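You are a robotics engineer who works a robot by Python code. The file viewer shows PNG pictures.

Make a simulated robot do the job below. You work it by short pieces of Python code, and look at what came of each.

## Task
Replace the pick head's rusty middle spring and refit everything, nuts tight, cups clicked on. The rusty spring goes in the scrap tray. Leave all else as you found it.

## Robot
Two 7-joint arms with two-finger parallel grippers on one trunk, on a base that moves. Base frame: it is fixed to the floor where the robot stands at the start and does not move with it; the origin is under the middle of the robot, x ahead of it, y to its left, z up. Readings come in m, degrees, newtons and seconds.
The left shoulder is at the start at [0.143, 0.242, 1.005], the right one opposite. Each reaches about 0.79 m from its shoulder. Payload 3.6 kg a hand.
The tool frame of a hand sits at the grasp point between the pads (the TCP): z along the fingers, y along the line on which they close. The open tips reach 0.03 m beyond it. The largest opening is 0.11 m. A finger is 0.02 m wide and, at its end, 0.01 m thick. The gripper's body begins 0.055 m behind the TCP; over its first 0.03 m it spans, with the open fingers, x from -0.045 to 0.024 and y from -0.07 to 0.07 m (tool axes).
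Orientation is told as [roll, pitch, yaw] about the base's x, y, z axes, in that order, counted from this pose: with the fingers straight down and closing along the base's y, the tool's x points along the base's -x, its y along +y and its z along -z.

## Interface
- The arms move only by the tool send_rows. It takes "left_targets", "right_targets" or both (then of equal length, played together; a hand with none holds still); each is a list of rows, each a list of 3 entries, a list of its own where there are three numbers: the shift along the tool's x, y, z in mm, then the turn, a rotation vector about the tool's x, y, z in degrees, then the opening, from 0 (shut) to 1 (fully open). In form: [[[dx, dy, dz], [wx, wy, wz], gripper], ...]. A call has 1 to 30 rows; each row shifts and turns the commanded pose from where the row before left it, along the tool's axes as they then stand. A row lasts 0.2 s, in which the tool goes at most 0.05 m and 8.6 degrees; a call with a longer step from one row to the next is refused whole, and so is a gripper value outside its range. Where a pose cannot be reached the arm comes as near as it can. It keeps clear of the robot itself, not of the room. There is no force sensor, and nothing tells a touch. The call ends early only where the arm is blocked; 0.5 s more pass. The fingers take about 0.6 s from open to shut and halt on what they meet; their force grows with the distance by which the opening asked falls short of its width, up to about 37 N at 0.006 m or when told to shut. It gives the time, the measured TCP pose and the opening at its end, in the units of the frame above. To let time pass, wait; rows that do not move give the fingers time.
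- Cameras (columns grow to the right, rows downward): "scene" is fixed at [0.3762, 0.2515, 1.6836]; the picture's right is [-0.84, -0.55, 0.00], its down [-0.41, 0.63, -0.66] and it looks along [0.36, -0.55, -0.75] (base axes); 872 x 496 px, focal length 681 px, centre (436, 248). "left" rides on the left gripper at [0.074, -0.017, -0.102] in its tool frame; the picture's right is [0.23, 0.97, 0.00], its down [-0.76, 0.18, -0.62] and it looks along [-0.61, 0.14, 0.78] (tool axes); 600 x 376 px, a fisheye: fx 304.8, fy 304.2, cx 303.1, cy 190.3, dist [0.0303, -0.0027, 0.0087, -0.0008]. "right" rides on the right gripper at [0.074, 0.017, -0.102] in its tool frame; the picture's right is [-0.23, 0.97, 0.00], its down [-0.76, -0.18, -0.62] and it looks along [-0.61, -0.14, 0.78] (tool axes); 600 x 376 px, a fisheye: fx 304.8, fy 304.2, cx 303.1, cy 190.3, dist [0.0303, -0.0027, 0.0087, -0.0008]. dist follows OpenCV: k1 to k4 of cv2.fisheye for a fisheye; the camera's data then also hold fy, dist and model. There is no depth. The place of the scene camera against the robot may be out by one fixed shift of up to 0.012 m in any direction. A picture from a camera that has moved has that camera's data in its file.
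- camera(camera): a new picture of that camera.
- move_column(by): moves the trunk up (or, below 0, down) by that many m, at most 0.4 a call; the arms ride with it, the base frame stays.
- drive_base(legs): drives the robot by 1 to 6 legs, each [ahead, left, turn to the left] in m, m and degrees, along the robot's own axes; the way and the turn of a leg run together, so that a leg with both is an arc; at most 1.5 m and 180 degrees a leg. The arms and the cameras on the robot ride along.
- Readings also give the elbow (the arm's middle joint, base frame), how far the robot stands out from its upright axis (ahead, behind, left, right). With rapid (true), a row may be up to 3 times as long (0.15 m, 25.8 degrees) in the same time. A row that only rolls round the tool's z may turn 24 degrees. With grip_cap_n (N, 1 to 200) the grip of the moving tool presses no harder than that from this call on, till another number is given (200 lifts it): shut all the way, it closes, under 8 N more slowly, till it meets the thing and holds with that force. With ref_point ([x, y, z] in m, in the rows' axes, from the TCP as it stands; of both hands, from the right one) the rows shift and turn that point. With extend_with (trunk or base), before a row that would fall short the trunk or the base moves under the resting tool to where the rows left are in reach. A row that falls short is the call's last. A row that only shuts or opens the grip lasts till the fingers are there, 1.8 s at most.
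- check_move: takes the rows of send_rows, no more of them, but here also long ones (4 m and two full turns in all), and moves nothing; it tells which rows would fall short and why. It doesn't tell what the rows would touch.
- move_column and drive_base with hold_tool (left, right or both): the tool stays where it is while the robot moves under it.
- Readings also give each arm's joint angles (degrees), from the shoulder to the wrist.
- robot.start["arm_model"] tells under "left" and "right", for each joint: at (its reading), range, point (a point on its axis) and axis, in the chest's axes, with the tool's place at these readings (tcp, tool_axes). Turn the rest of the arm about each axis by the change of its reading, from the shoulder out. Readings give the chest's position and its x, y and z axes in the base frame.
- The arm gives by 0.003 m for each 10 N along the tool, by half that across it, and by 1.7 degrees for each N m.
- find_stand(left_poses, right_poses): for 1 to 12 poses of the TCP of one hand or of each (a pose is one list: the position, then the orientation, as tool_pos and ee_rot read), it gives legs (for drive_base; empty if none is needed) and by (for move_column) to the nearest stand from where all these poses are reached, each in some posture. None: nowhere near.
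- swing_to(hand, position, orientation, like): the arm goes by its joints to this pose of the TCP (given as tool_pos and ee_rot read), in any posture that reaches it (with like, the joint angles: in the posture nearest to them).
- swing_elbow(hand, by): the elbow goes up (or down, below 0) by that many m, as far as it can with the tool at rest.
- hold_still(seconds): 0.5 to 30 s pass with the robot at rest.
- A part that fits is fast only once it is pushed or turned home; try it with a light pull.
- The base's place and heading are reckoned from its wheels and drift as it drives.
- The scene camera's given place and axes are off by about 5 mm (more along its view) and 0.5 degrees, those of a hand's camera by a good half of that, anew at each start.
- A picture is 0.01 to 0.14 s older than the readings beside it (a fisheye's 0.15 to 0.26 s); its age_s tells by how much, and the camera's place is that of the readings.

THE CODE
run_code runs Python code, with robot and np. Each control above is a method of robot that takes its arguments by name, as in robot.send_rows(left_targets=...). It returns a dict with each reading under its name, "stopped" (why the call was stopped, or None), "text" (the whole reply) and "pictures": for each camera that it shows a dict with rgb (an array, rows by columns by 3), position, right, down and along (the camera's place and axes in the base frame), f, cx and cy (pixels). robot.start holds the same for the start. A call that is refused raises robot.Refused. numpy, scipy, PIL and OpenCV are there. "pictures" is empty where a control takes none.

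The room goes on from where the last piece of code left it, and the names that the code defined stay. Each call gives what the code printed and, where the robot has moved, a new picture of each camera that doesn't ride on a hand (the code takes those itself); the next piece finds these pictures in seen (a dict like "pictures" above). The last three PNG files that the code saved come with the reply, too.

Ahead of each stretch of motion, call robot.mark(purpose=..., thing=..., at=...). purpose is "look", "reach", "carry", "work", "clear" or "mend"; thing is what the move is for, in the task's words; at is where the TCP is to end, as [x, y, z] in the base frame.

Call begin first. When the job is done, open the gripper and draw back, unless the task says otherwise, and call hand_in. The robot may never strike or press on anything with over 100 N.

Request:
begin()

```text
The code runs in /workdir/runs/start0.
time_s: 0.0
left_tool_pos: [0.3486, 0.0188, 1.1795]
left_ee_rot: [0.1, 0.2, 0.2]
left_gripper_width: 0.11
left_joint angles: [163.4, 13.2, -80.1, 87.7, -89.0, 138.8, -144.1]
left_elbow: [0.3254, 0.2857, 1.2585]
right_tool_pos: [0.3413, -0.2314, 1.0846]
right_ee_rot: [0.0, 0.0, -0.1]
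right_gripper_width: 0.11
right_joint angles: [148.0, 55.0, -71.0, 123.8, -103.3, 152.0, -159.2]
right_elbow: [0.2967, -0.478, 1.1334]
trunk travel left (down, up): [-0.125, 0.638]
robot x, y, heading: [-0.0008, -0.0007, 0.2]
stands out: [0.406, 0.27, 0.349, 0.55]
chest position: [0.1245, -0.0001, 1.0125]
chest axes: [[0.9384, 0.0, -0.3456], [0.0, 1.0, 0.0001], [0.3456, -0.0001, 0.9384]]
at 0 s; pictures: scene
```

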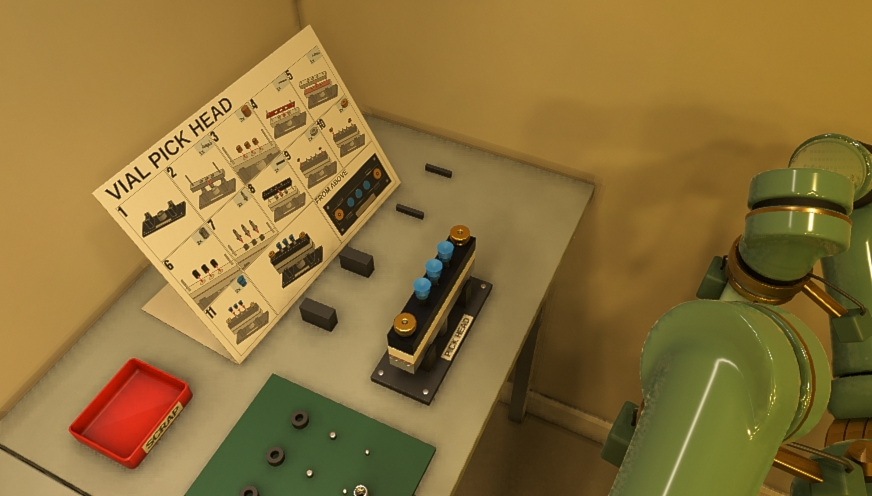

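```python
import numpy as np, cv2, json
from PIL import Image
print(robot.start.keys())
for k,v in robot.start.items():
    if k not in ('pictures',): print(k, v)
def save(p,name,scale=1,crop=None):
    im=Image.fromarray(p['rgb'])
    if crop: im=im.crop(crop)
    if scale!=1: im=im.resize((int(im.width*scale),int(im.height*scale)),Image.LANCZOS)
    im.save(name)
S=robot.camera(camera='scene')['pictures']['scene']
L=robot.camera(camera='left')['pictures']['left']
R=robot.camera(camera='right')['pictures']['right']
for p in (S,L,R): print({k:v for k,v in p.items() if k!='rgb'})
save(S,'s.png',4,(80,10,420,380))
save(L,'l.png',2); save(R,'r.png',2)
```

```text
dict_keys(['stopped', 'text', 'time_s', 'left_tool_pos', 'left_ee_rot', 'left_gripper_width', 'left_joint angles', 'left_elbow', 'right_tool_pos', 'right_ee_rot', 'right_gripper_width', 'right_joint angles', 'right_elbow', 'trunk travel left (down, up)', 'robot x, y, heading', 'stands out', 'chest position', 'chest axes', 'pictures', 'arm_model'])
stopped None
text time_s: 0.0
left_tool_pos: [0.3486, 0.0188, 1.1795]
left_ee_rot: [0.1, 0.2, 0.2]
left_gripper_width: 0.11
left_joint angles: [163.4, 13.2, -80.1, 87.7, -89.0, 138.8, -144.1]
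left_elbow: [0.3254, 0.2857, 1.2585]
right_tool_pos: [0.3413, -0.2314, 1.0846]
right_ee_rot: [0.0, 0.0, -0.1]
right_gripper_width: 0.11
right_joint angles: [148.0, 55.0, -71.0, 123.8, -103.3, 152.0, -159.2]
right_elbow: [0.2967, -0.478, 1.1334]
trunk travel left (down, up): [-0.125, 0.638]
robot x, y, heading: [-0.0008, -0.0007, 0.2]
stands out: [0.406, 0.27, 0.349, 0.55]
chest position: [0.1245, -0.0001, 1.0125]
chest axes: [[0.9384, 0.0, -0.3456], [0.0, 1.0, 0.0001], [0.3456, -0.0001, 0.9384]]
time_s 0.0
left_tool_pos [0.3486, 0.0188, 1.1795]
left_ee_rot [0.1, 0.2, 0.2]
left_gripper_width 0.11
left_joint angles [163.4, 13.2, -80.1, 87.7, -89.0, 138.8, -144.1]
left_elbow [0.3254, 0.2857, 1.2585]
right_tool_pos [0.3413, -0.2314, 1.0846]
right_ee_rot [0.0, 0.0, -0.1]
right_gripper_width 0.11
right_joint angles [148.0, 55.0, -71.0, 123.8, -103.3, 152.0, -159.2]
right_elbow [0.2967, -0.478, 1.1334]
trunk travel left (down, up) [-0.125, 0.638]
robot x, y, heading [-0.0008, -0.0007, 0.2]
stands out [0.406, 0.27, 0.349, 0.55]
chest position [0.1245, -0.0001, 1.0125]
chest axes [[0.9384, 0.0, -0.3456], [0.0, 1.0, 0.0001], [0.3456, -0.0001, 0.9384]]
arm_model {'left': {'at': [163.39, 13.24, -80.11, 87.72, -89.03, 138.75, -144.13], 'range': [[-66.0, 170.0], [-23.0, 147.0], [-147.0, 147.0], [2.0, 144.0], [-164.0, 164.0], [-164.0, 164.0], [-172.0, 172.0]], 'point': [[0.0193, 0.1738, 0.0001], [0.0193, 0.2418, 0.0001], [0.0453, 0.2633, 0.0874], [0.103, 0.2854, 0.2989], [0.103, 0.2057, 0.3536], [0.0856, 0.0198, 0.4128], [0.1045, 0.0198, 0.3612]], 'axis': [[0.0, -1.0, 0.0001], [-0.9585, 0.0001, 0.2852], [-0.2777, -0.2291, -0.933], [0.9554, -0.1672, -0.2433], [0.0891, 0.949, -0.3023], [0.3022, 0.7035, 0.6432], [-0.3449, 0.0009, 0.9386]], 'slides': [False, False, False, False, False, False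, False], 'tcp': [0.1511, 0.0196, 0.2345], 'tool_axes': [[-0.9386, -0.0027, -0.3449], [-0.0022, 1.0, -0.0018], [0.3449, -0.0009, -0.9386]]}, 'right': {'at': [148.0, 55.0, -71.04, 123.85, -103.34, 152.0, -159.2], 'range': [[-66.0, 170.0], [-23.0, 147.0], [-147.0, 147.0], [2.0, 144.0], [-164.0, 164.0], [-164.0, 164.0], [-172.0, 172.0]], 'point': [[0.0193, -0.1736, 0.0001], [0.0193, -0.2416, 0.0001], [0.0477, -0.3183, 0.0457], [0.1179, -0.4813, 0.1762], [0.1222, -0.4088, 0.2399], [0.1109, -0.2312, 0.3217], [0.1299, -0.2312, 0.2701]], 'axis': [[0.0, -1.0, 0.0001], [0.8484, -0.0001, -0.5293], [0.3036, -0.8191, 0.4867], [-0.9433, -0.1863, 0.2748], [-0.0575, 0.9068, 0.4176], [-0.1158, 0.8094, -0.5758], [0.3455, -0.0002, -0.9384]], 'slides': [False, False, False, False, False, False, False], 'tcp': [0.1766, -0.2312, 0.1434], 'tool_axes': [[-0.9384, -0.0001, -0.3455], [-0.0001, 1.0, -0.0002], [0.3455, -0.0002, -0.9384]]}}
{'position': array([0.3762, 0.2515, 1.6836]), 'right': array([-0.8352, -0.5499,  0.    ]), 'down': array([-0.4144,  0.6295, -0.6572]), 'along': array([ 0.3614, -0.5489, -0.7537]), 'f': 681.4, 'cx': 436.0, 'cy': 248.0, 'age_s': 0.033}
{'position': array([0.2754, 0.002 , 1.2809]), 'right': array([-0.2296,  0.9733, -0.001 ]), 'down': array([0.7616, 0.1803, 0.6225]), 'along': array([ 0.606 ,  0.1422, -0.7827]), 'f': 304.8, 'cx': 303.1, 'cy': 190.3, 'fy': 304.2, 'dist': array([ 0.0303, -0.0027,  0.0087, -0.0008]), 'model': 'fisheye', 'age_s': 0.235}
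{'position': array([ 0.2686, -0.2152,  1.1868]), 'right': array([2.264e-01, 9.741e-01, 1.000e-04]), 'down': array([ 0.7616, -0.177 ,  0.6234]), 'along': array([ 0.6072, -0.1411, -0.782 ]), 'f': 304.8, 'cx': 303.1, 'cy': 190.3, 'fy': 304.2, 'dist': array([ 0.0303, -0.0027,  0.0087, -0.0008]), 'model': 'fisheye', 'age_s': 0.199}
at 0 s; pictures: s.png, l.png, r.png
```

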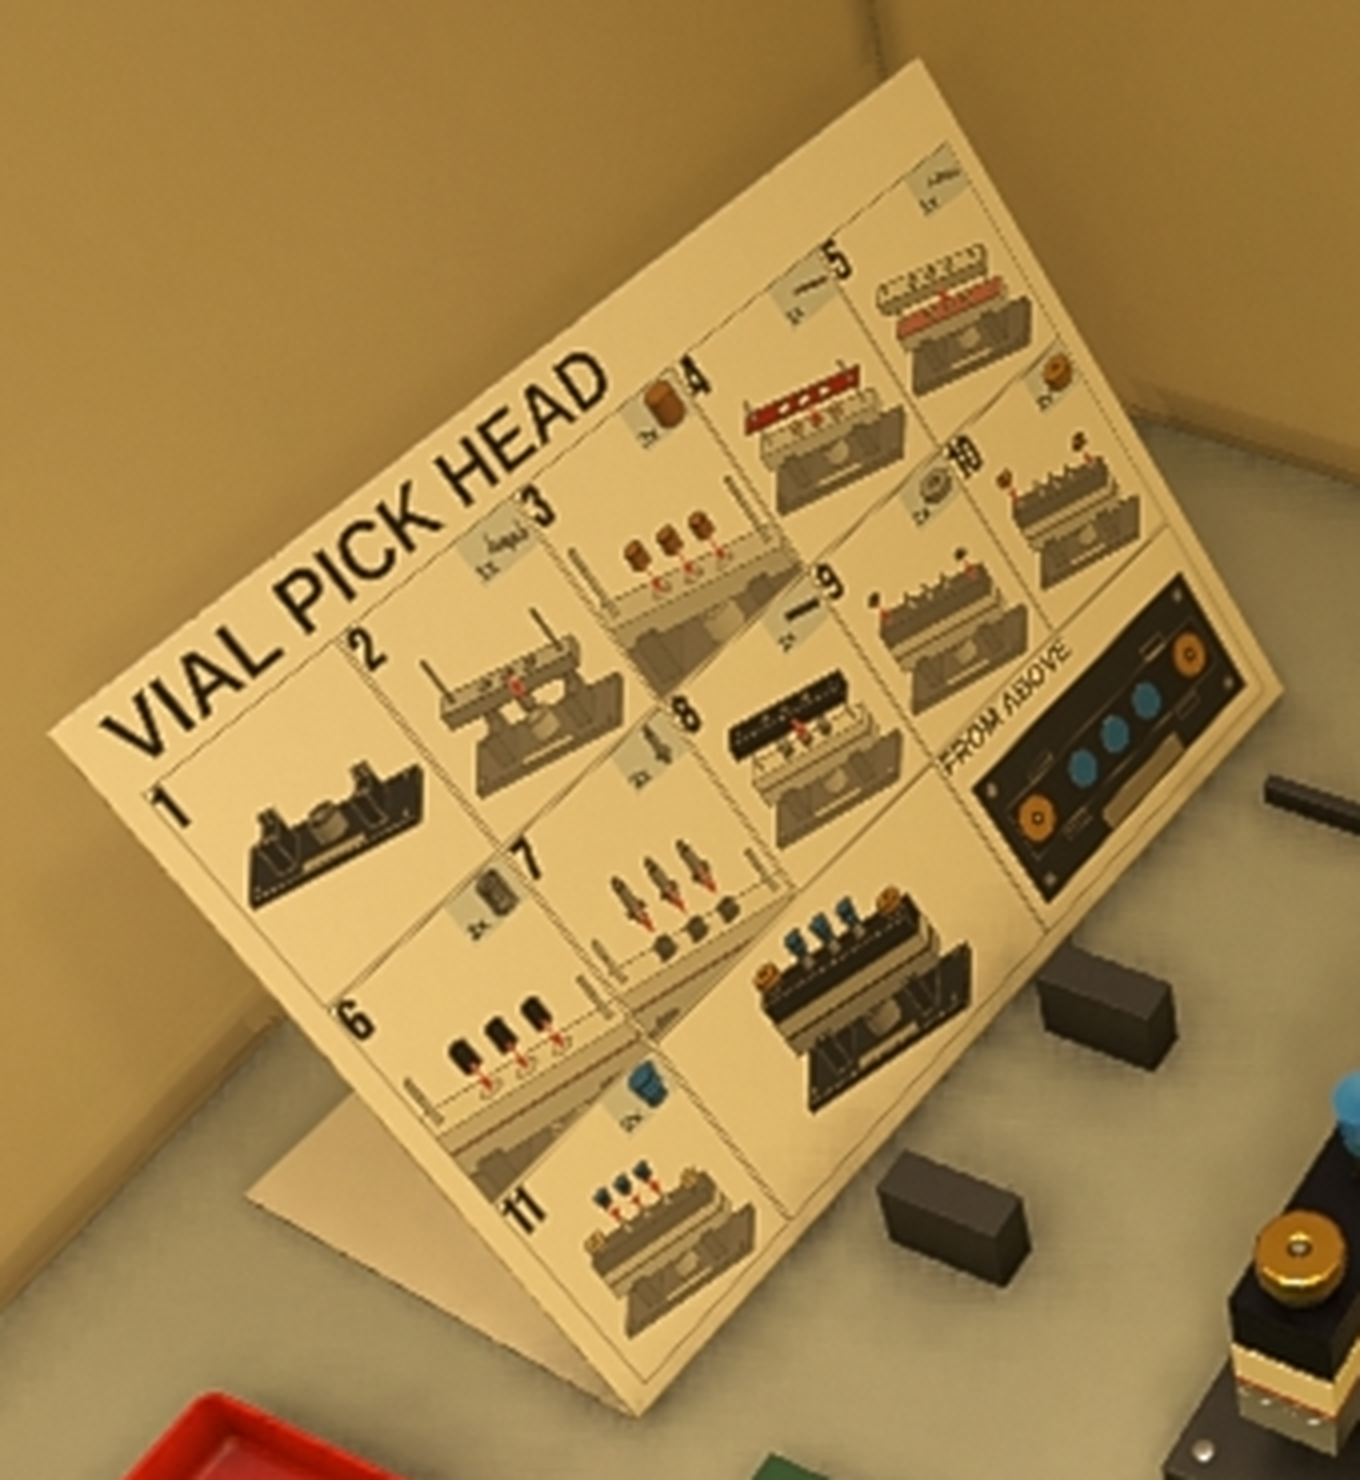

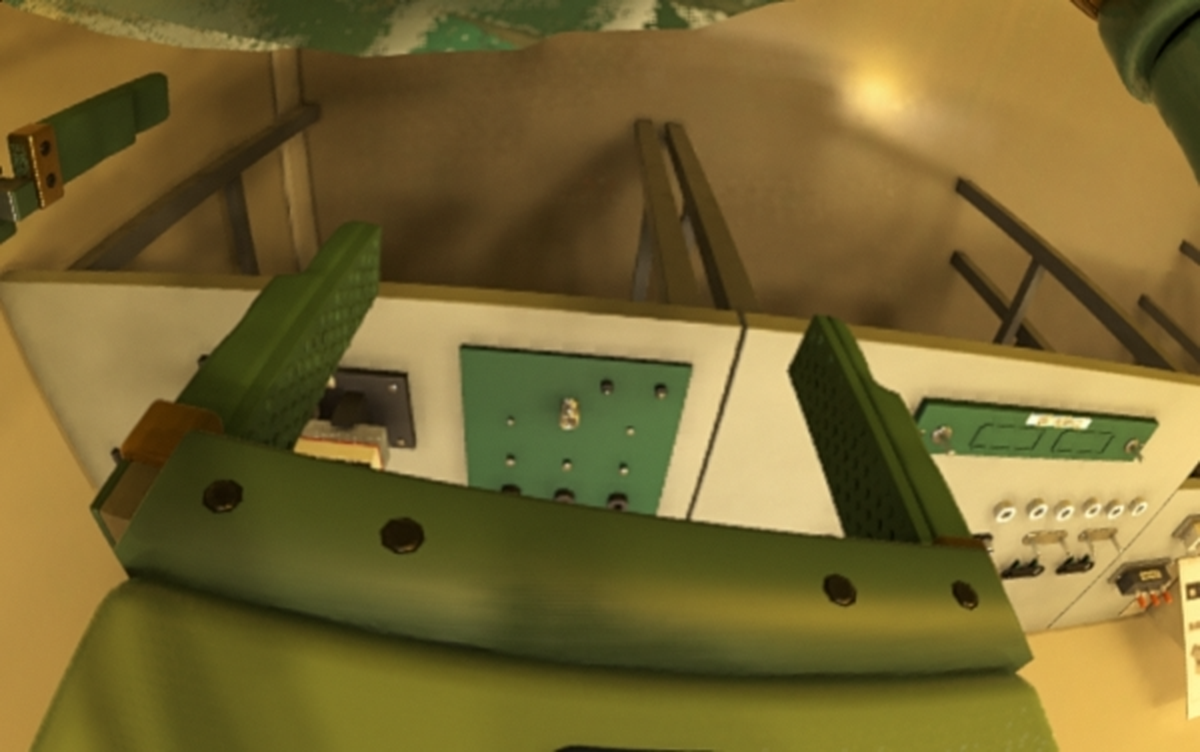

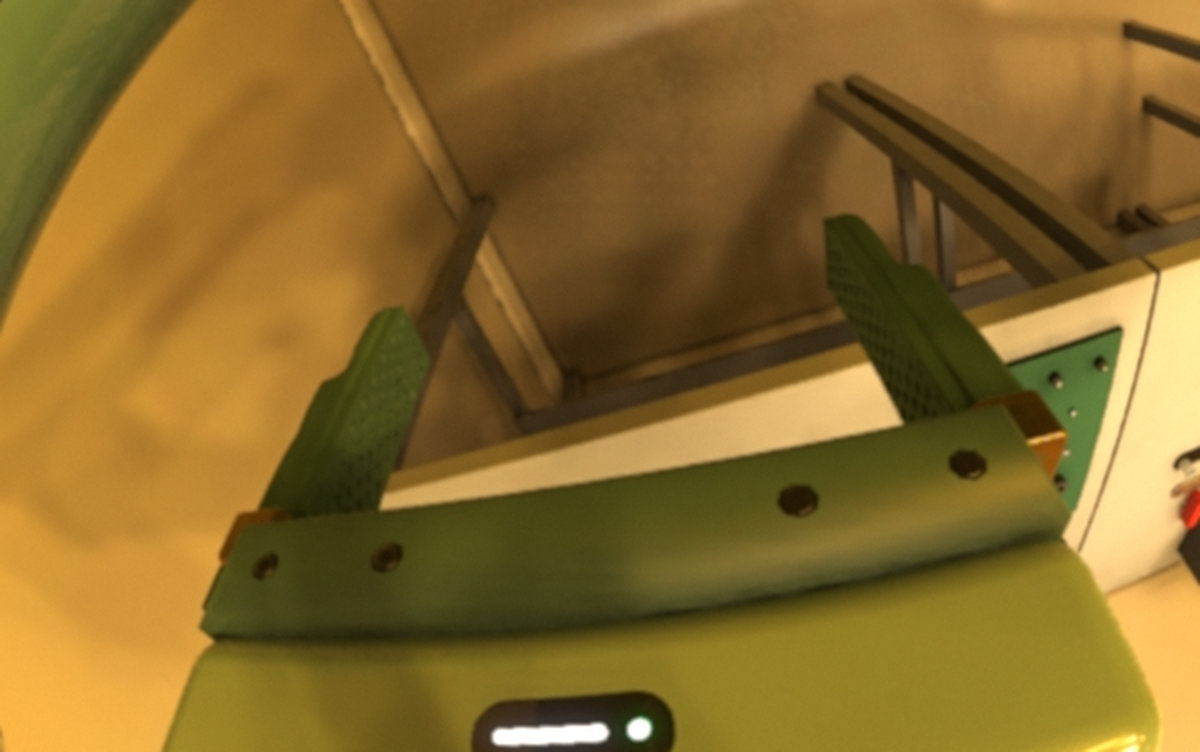

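```python
def avg(cam,n=8):
    ps=[robot.camera(camera=cam)['pictures'][cam] for i in range(n)]
    p=dict(ps[-1]); p['rgb']=np.clip(np.mean([q['rgb'].astype(float) for q in ps],0)+.5,0,255).astype(np.uint8)
    return p
S=avg('scene',10); S0=S
src=np.float32([[92.5,193],[309.5,24.5],[401,183],[239.5,364]])
W,H=1800,1270
M=cv2.getPerspectiveTransform(src,np.float32([[0,0],[W,0],[W,H],[0,H]]))
card=cv2.warpPerspective(S['rgb'],M,(W,H),flags=cv2.INTER_LANCZOS4)
Image.fromarray(card).save('card.png')
save(S,'s.png',6,(350,200,520,420))
save(S,'s2.png',4,(160,350,460,496))
```

```text
at 0 s; pictures: card.png, s.png, s2.png
```

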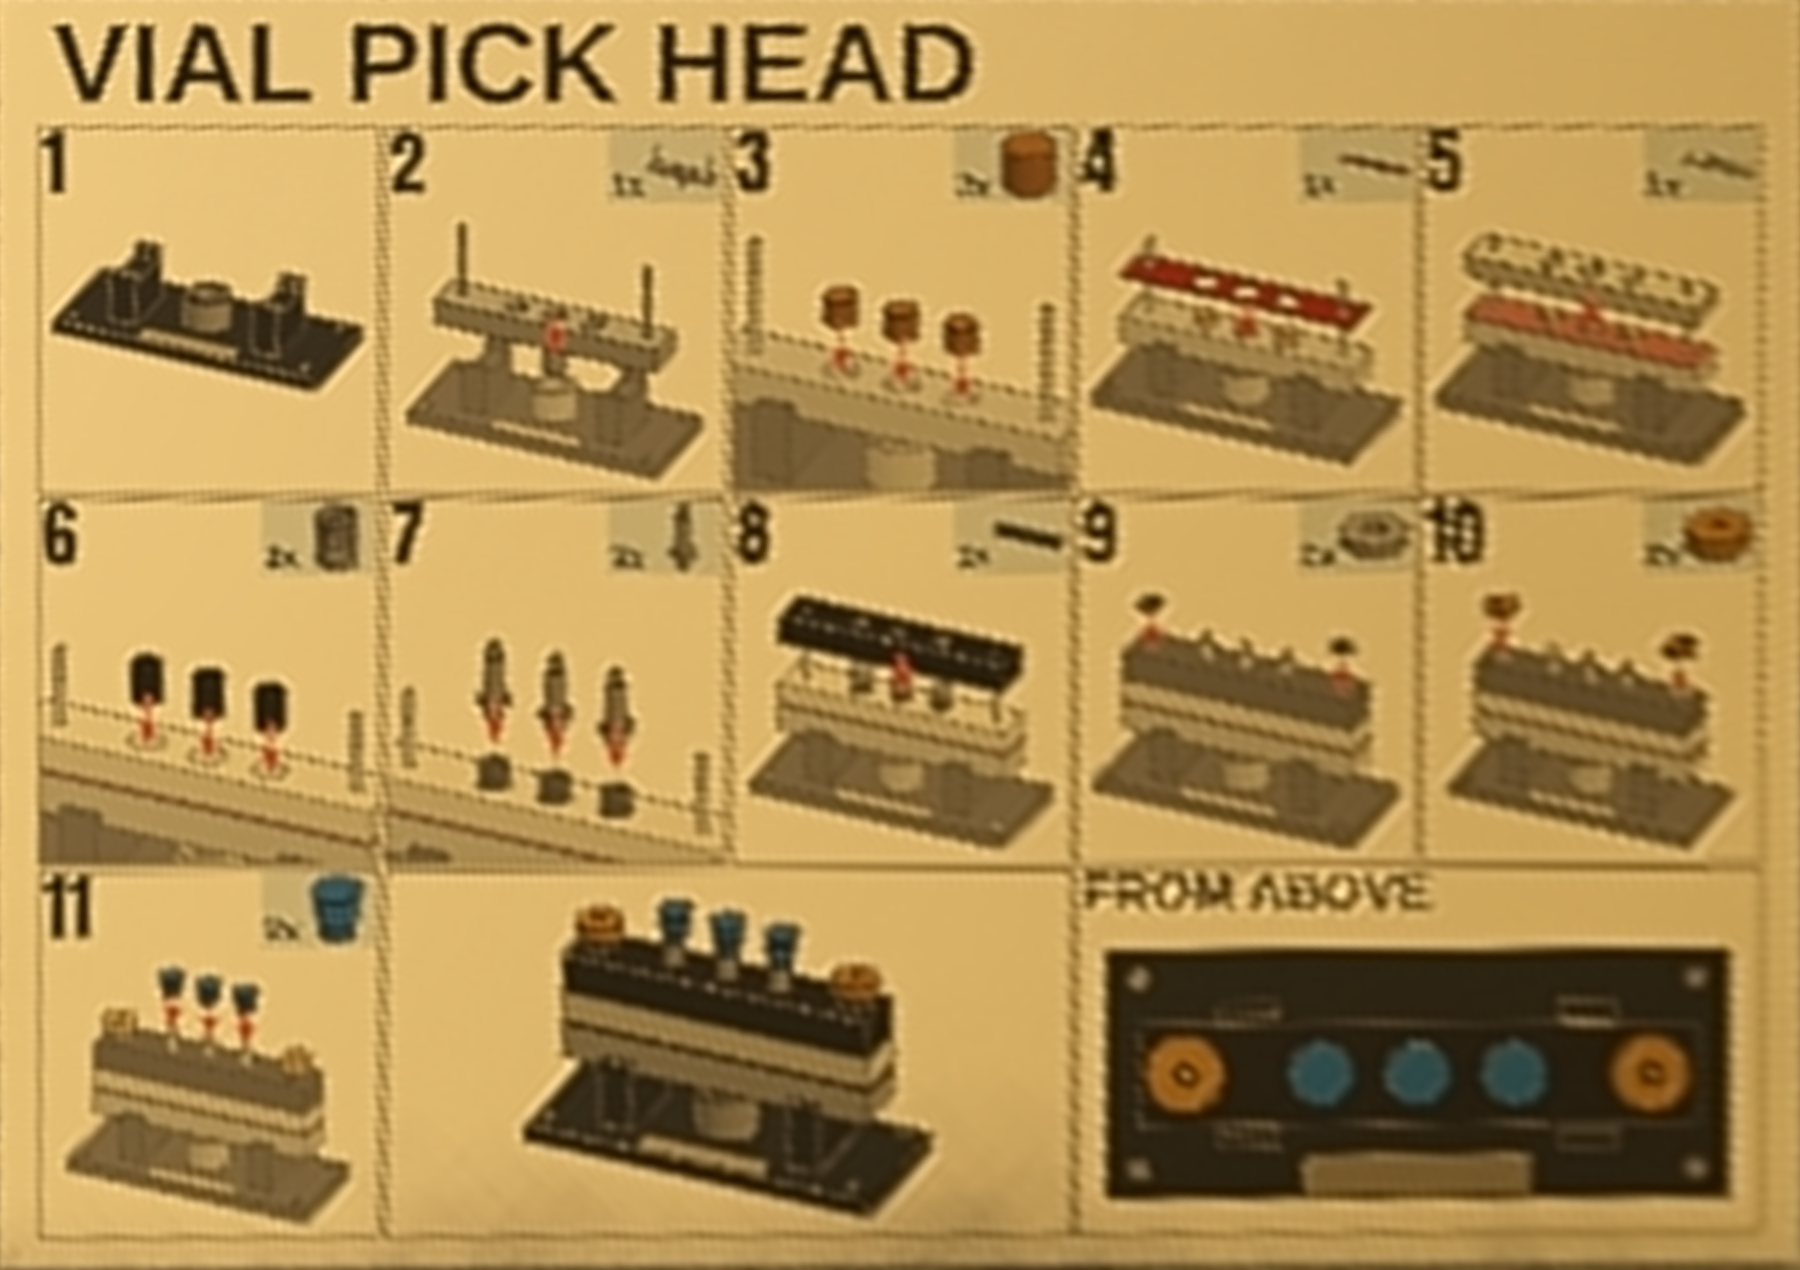

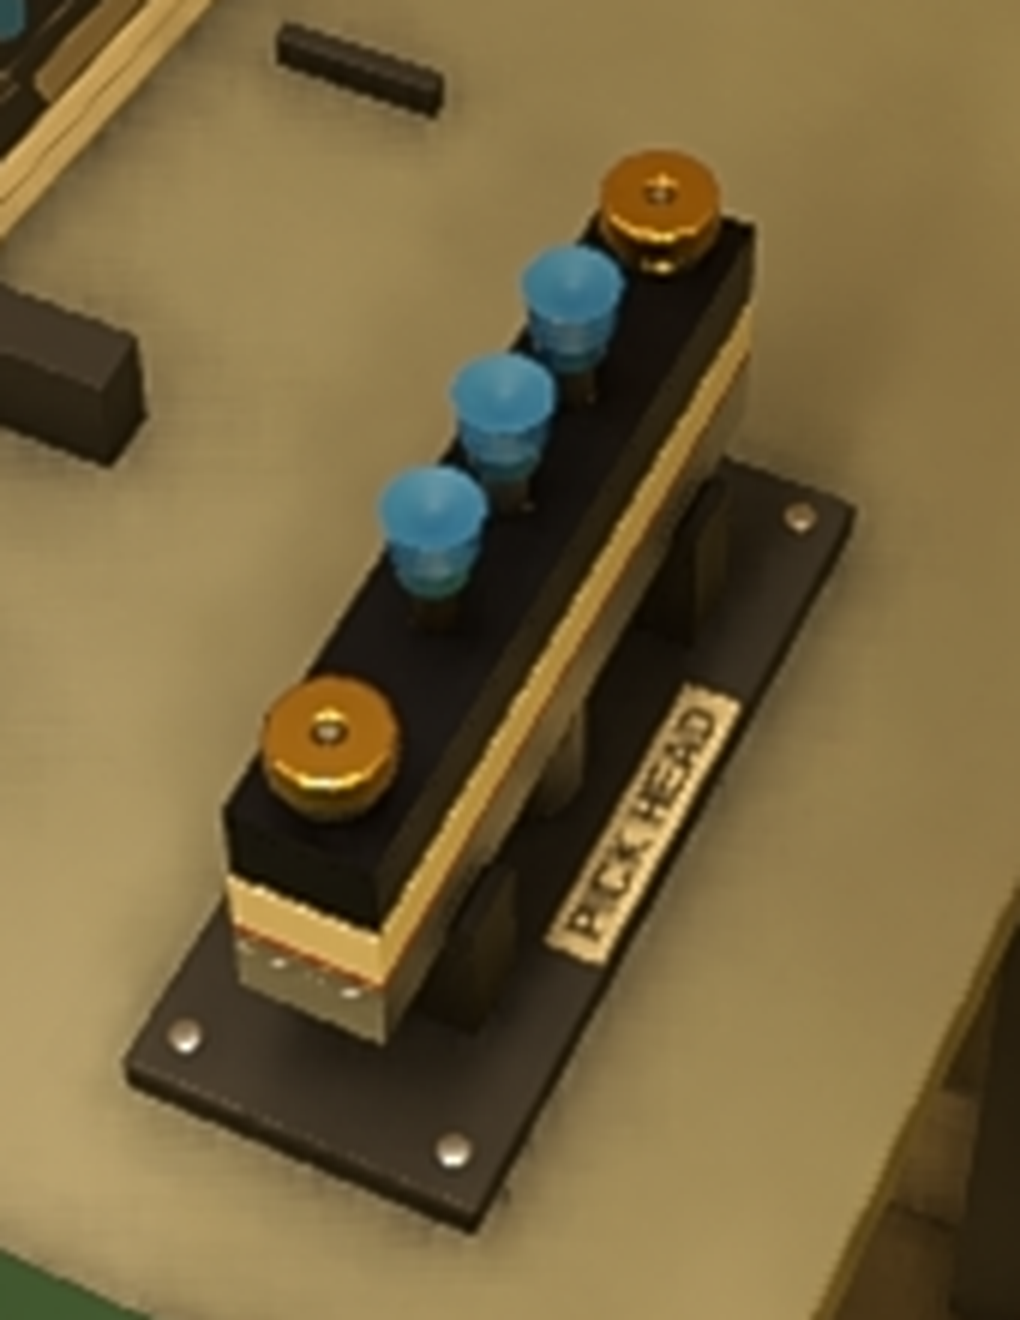

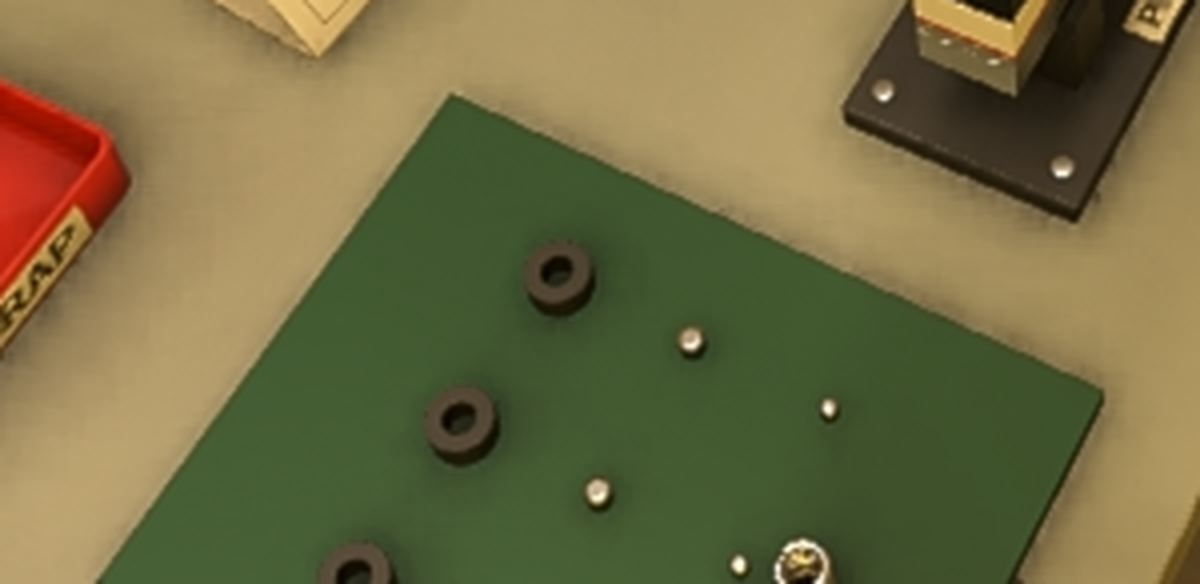

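```python
def ray(p,u,v):
    if p.get('model')=='fisheye':
        K=np.array([[p['f'],0,p['cx']],[0,p['fy'],p['cy']],[0,0,1.]])
        x=(u-p['cx'])/p['f']; y=(v-p['cy'])/p['fy']; td=np.hypot(x,y); th=td; k=p['dist']
        for i in range(20):
            f=th*(1+k[0]*th**2+k[1]*th**4+k[2]*th**6+k[3]*th**8)-td
            df=1+3*k[0]*th**2+5*k[1]*th**4+7*k[2]*th**6+9*k[3]*th**8
            th-=f/df
        s=np.sin(th)/max(td,1e-12)
        d=np.array([x*s,y*s,np.cos(th)])
    else:
        d=np.array([(u-p['cx'])/p['f'],(v-p['cy'])/p['f'],1.])
    w=d[0]*np.array(p['right'])+d[1]*np.array(p['down'])+d[2]*np.array(p['along'])
    return np.array(p['position']),w/np.linalg.norm(w)
def proj(p,X):
    X=np.asarray(X,float); d=X-np.array(p['position'])
    x=d@np.array(p['right']);y=d@np.array(p['down']);z=d@np.array(p['along'])
    if p.get('model')=='fisheye':
        r=np.hypot(x,y); th=np.arctan2(r,z); k=p['dist']
        td=th*(1+k[0]*th**2+k[1]*th**4+k[2]*th**6+k[3]*th**8)
        s=td/np.maximum(r,1e-12)
        return np.stack([p['cx']+p['f']*x*s,p['cy']+p['fy']*y*s],-1)
    return np.stack([p['cx']+p['f']*x/z,p['cy']+p['f']*y/z],-1)
def onz(p,u,v,z):
    o,d=ray(p,u,v); return o+d*(z-o[2])/d[2]
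def tri(obs):
    A=np.zeros((3,3));b=np.zeros(3);rs=[]
    for p,u,v in obs:
        o,d=ray(p,u,v);P=np.eye(3)-np.outer(d,d);A+=P;b+=P@o;rs.append((o,P))
    X=np.linalg.solve(A,b)
    return X,[round(float(np.linalg.norm(P@(X-o)))*1000,2) for o,P in rs]
from PIL import ImageDraw
def zoom(p,name,crop,scale,pts=None,gamma=1.0,step=10):
    a=p['rgb']
    if gamma!=1: a=(255*(a/255.)**gamma).astype(np.uint8)
    x0,y0,x1,y1=crop
    im=Image.fromarray(a).crop(crop).resize(((x1-x0)*scale,(y1-y0)*scale),Image.BICUBIC)
    d=ImageDraw.Draw(im)
    for x in range((x0//step+1)*step,x1,step):
        X=(x-x0+.5)*scale; d.line([X,0,X,8],fill=(255,255,255)); d.text((X-8,10),str(x),fill=(255,255,255))
    for y in range((y0//step+1)*step,y1,step):
        Y=(y-y0+.5)*scale; d.line([0,Y,8,Y],fill=(255,255,255)); d.text((10,Y-5),str(y),fill=(255,255,255))
    if pts is not None:
        for u,v in pts:
            X=(u-x0+.5)*scale;Y=(v-y0+.5)*scale
            d.ellipse([X-1.5,Y-1.5,X+1.5,Y+1.5],fill=(255,0,255))
    im.save(name); return im
L0=avg('left',8); R0=avg('right',8)
zoom(L0,'l.png',(140,150,380,280),7)
zoom(S0,'s.png',(280,140,520,420),5,gamma=0.7)
np.set_printoptions(precision=4,suppress=True)
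print(tri([(S0,435.5,448.5),(L0,230.5,172.5)]))
print(tri([(S0,367,452),(L0,255,210.5)]))
print(tri([(S0,332.5,435),(L0,255,230)]))
print(tri([(S0,309.5,473),(L0,283.5,232)]))
print(tri([(S0,425.3,391.5),(L0,196,193)]))
print(tri([(S0,380.7,372.5),(L0,200.5,221)]))
```

```text
(array([ 0.5772, -0.052 ,  0.8831]), [3.67, 3.67])
(array([ 0.6435, -0.0005,  0.89  ]), [2.63, 2.63])
(array([0.6928, 0.0056, 0.89  ]), [2.83, 2.83])
(array([0.6849, 0.0585, 0.8901]), [2.59, 2.59])
(array([ 0.6311, -0.1087,  0.8872]), [3.57, 3.57])
(array([ 0.6961, -0.0989,  0.8894]), [3.16, 3.16])
at 0 s; pictures: l.png, s.png
```

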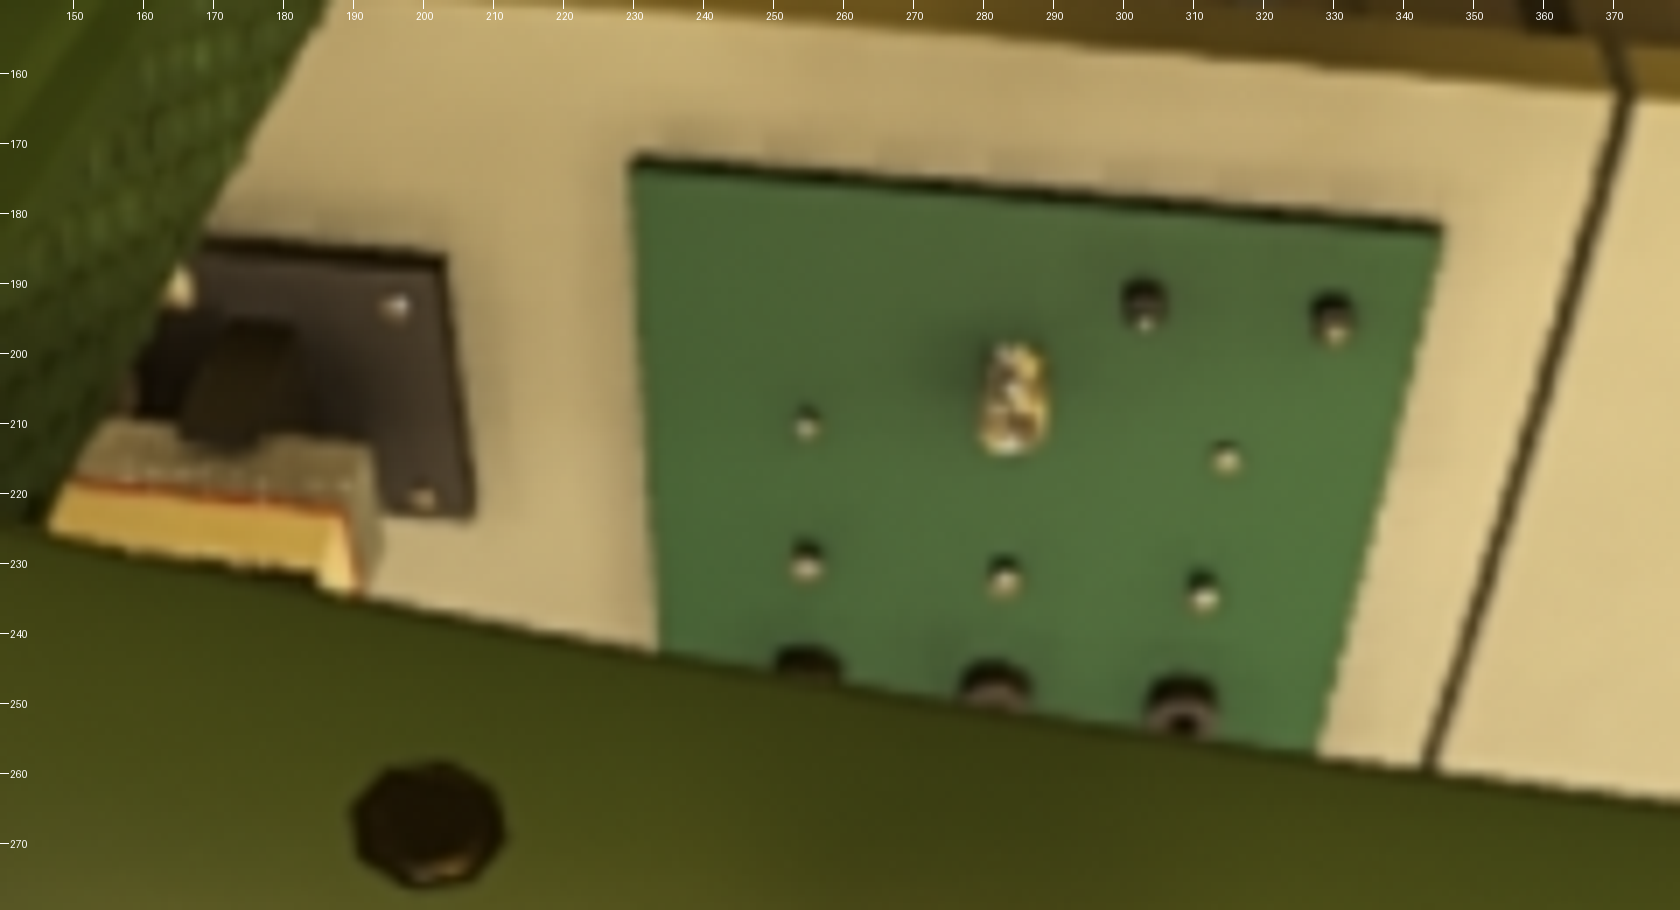

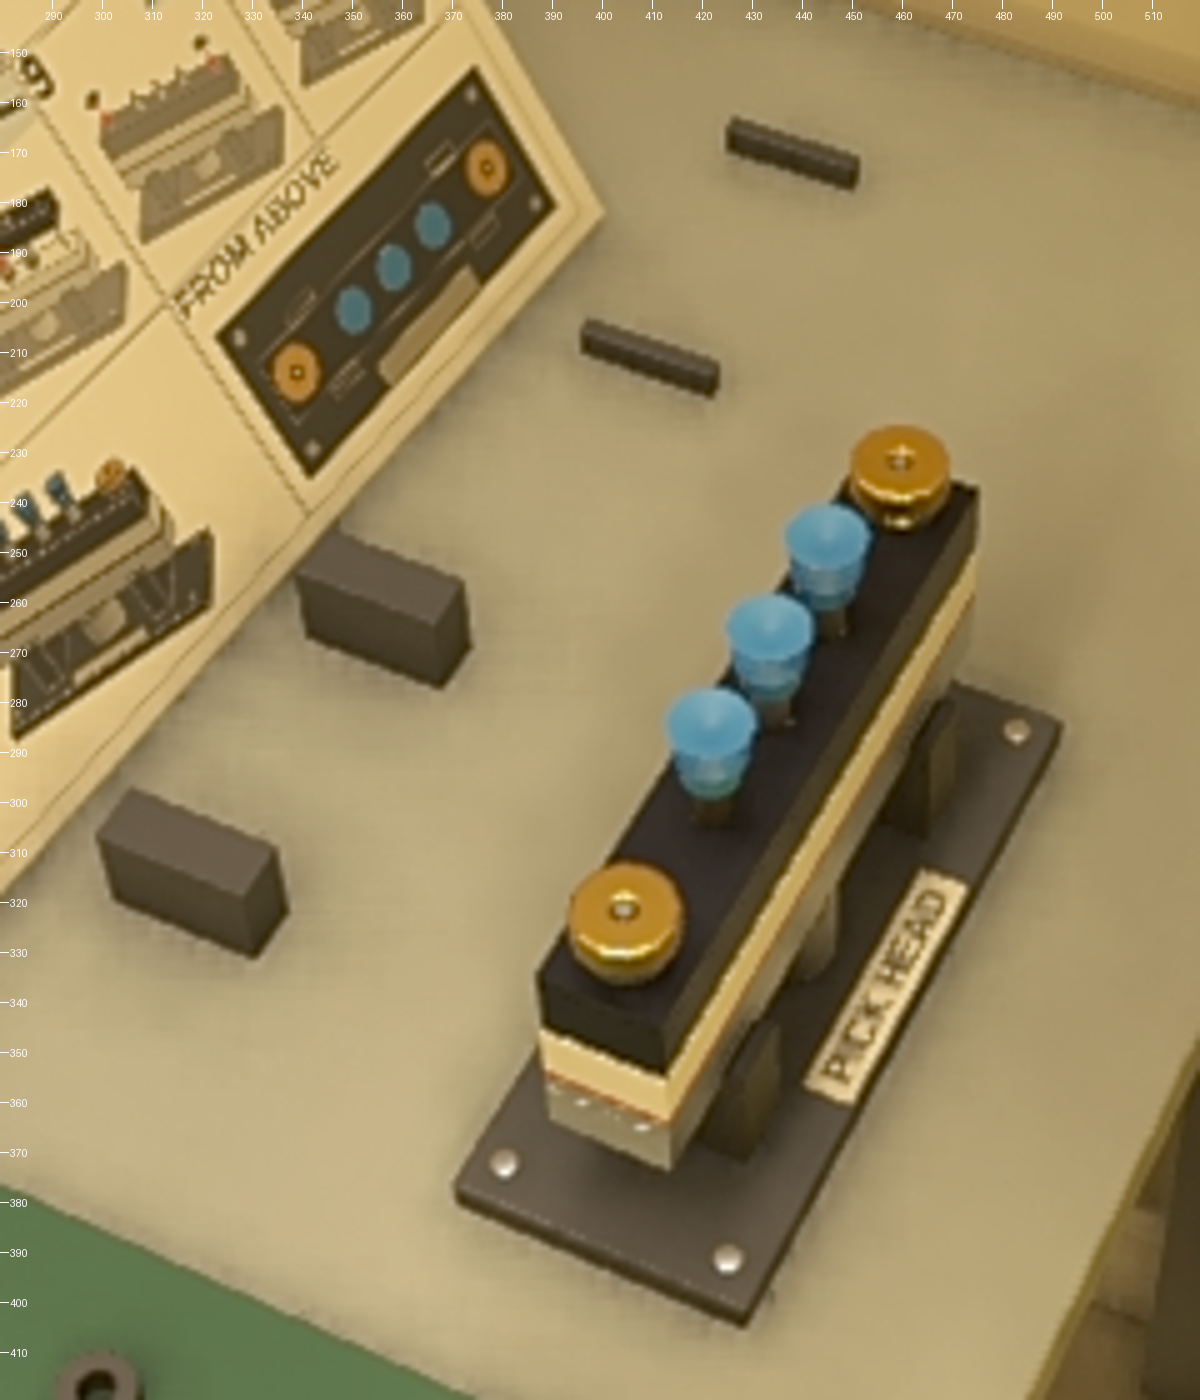

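```python
zt=0.880
for n,(u,v,z) in dict(b1=(370.5,377,.888),b2=(428.5,402,.888),b3=(492,284.5,.888),
  s1=(380.7,372.5,.889),s2=(425.3,391.5,.889),s3=(483,286,.889),
  blkA1=(302,319.5,zt),blkA2=(330.5,331.5,zt),blkA3=(337.5,321.5,zt),
  blkB1=(341,266.5,zt),blkB2=(368,277.5,zt),blkB3=(374,269,zt),
  barA1=(396,210,zt),barA2=(422,219,zt),barB1=(425,170,zt),barB2=(450.5,177.5,zt),
  mat1=(272.5,373.5,.883),mat2=(435.5,448.5,.883),ring1=(299.5,417.5,.895),ring2=(275,454.5,.895),
  tray1=(134,358,.905),tray2=(190,385,.905),tray3=(132,462,.905),tray4=(69,430,.905),
  card1=(401,183,zt),card2=(239.5,364,zt),tabc=(595,184,zt),tabe=(455,490,zt)).items():
    print(n,onz(S0,u,v,z))
# head centre line from the stand's screws
for z in (0.97,0.98,0.99,1.0,1.01,1.02):
    print(z,onz(S0,404.3,321.7,z),onz(S0,459.7,232,z),onz(S0,421.7,284.5,z),onz(S0,433.5,266,z),onz(S0,445,247.5,z))
for n,(u,v,z) in dict(pegA=(303,195.5,.895),pegB=(330.3,197,.895),spr=(284,211,.91),sp3=(314.7,215,.89),c3=(311.5,235,.89),r3=(308.5,252.5,.895)).items():
    print(n,onz(L0,u,v,z))
```

```text
b1 [ 0.7053 -0.09    0.888 ]
b2 [ 0.6204 -0.1017  0.888 ]
b3 [ 0.6491 -0.3136  0.888 ]
s1 [ 0.6976 -0.1025  0.889 ]
s2 [ 0.632  -0.1116  0.889 ]
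s3 [ 0.6584 -0.3032  0.889 ]
blkA1 [ 0.8472 -0.1145  0.88  ]
blkA2 [ 0.8    -0.1209  0.88  ]
blkA3 [ 0.8025 -0.1398  0.88  ]
blkB1 [ 0.8622 -0.2226  0.88  ]
blkB2 [ 0.8147 -0.2281  0.88  ]
blkB3 [ 0.8171 -0.2463  0.88  ]
barA1 [ 0.8621 -0.3668  0.88  ]
barA2 [ 0.8149 -0.3735  0.88  ]
barB1 [ 0.8764 -0.4735  0.88  ]
barB2 [ 0.8292 -0.4818  0.88  ]
mat1 [ 0.8205 -0.024   0.883 ]
mat2 [ 0.5791 -0.0556  0.883 ]
ring1 [0.7422 0.0089 0.895 ]
ring2 [0.7347 0.0626 0.895 ]
tray1 [0.9781 0.0672 0.905 ]
tray2 [0.8856 0.0548 0.905 ]
tray3 [0.8659 0.1656 0.905 ]
tray4 [0.9632 0.1806 0.905 ]
card1 [ 0.8923 -0.4238  0.88  ]
card2 [ 0.8698 -0.0114  0.88  ]
tabc [ 0.6148 -0.6036  0.88  ]
tabe [ 0.5316 -0.0258  0.88  ]
0.97 [ 0.6837 -0.1424  0.97  ] [ 0.7069 -0.3118  0.97  ] [ 0.6989 -0.2041  0.97  ] [ 0.7034 -0.2392  0.97  ] [ 0.7084 -0.2758  0.97  ]
0.98 [ 0.6794 -0.1368  0.98  ] [ 0.7022 -0.3039  0.98  ] [ 0.6944 -0.1977  0.98  ] [ 0.6988 -0.2324  0.98  ] [ 0.7038 -0.2685  0.98  ]
0.99 [ 0.6751 -0.1313  0.99  ] [ 0.6976 -0.296   0.99  ] [ 0.6898 -0.1913  0.99  ] [ 0.6942 -0.2255  0.99  ] [ 0.6991 -0.2611  0.99  ]
1.0 [ 0.6708 -0.1258  1.    ] [ 0.693  -0.2882  1.    ] [ 0.6853 -0.1849  1.    ] [ 0.6896 -0.2186  1.    ] [ 0.6945 -0.2537  1.    ]
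1.01 [ 0.6665 -0.1203  1.01  ] [ 0.6883 -0.2803  1.01  ] [ 0.6808 -0.1785  1.01  ] [ 0.685  -0.2117  1.01  ] [ 0.6898 -0.2463  1.01  ]
1.02 [ 0.6622 -0.1148  1.02  ] [ 0.6837 -0.2724  1.02  ] [ 0.6763 -0.1721  1.02  ] [ 0.6804 -0.2049  1.02  ] [ 0.6851 -0.2389  1.02  ]
pegA [0.5848 0.0745 0.895 ]
pegB [0.5776 0.119  0.895 ]
spr [0.6123 0.0488 0.91  ]
sp3 [0.6274 0.1056 0.89  ]
c3 [0.6786 0.1129 0.89  ]
r3 [0.7238 0.1183 0.895 ]
at 0 s; pictures: none, as the robot has not moved
```

```python
yaw=7.7
P=[[0.668,-0.123,1.03,0,0,yaw],[0.69,-0.282,1.03,0,0,yaw],[0.678,-0.202,1.13,0,0,yaw],[0.83,-0.18,0.95,0,0,yaw+90],
   [0.578,0.119,0.92,0,0,yaw],[0.68,0.113,0.92,0,0,yaw],[0.735,0.06,0.94,0,0,yaw],[0.91,0.11,0.94,0,0,yaw]]
for kw in (dict(left_poses=P),dict(right_poses=P),dict(right_poses=P[:-1]),dict(right_poses=P[:4],left_poses=[P[2]]+P[4:])):
    try:
        r=robot.find_stand(**kw); print(r['text'])
    except Exception as e: print('E',e)
r=robot.check_move(right_targets=[[[-330,30,50],[0,0,0],1.0]]); print(r['text'])
r=robot.check_move(left_targets=[[[-330,-220,120],[0,0,0],1.0]]); print(r['text'])
save(L0,'l.png',2); save(S0,'s.png',2)
```

```text
legs: [[0.3, -0.3, 0.0]]
by: 0.0
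legs: [[0.225, 0.15, 0.0], [0.0, 0.0, 15.0]]
by: 0.0
legs: [[0.225, 0.075, 0.0]]
by: 0.0
legs: [[0.375, -0.075, 0.0]]
by: 0.3
right hand would fall short: row 1 (row 1: joint 7 at its end (1 is at the shoulder); short by 0.132 m and 1.0 degrees; another posture of the arm reaches the last pose; with extend_with the robot looks for a place from which the rows are in reach)
left hand would fall short: row 1 (row 1: joint 7 at its end (1 is at the shoulder); short by 0.206 m and 0.0 degrees; no clear posture reaches the last pose from here; it does with the base 0.141 m ahead and -0.141 to the left; with extend_with the robot looks for a place from which the rows are in reach)
at 0 s; pictures: scene, l.png, s.png
```

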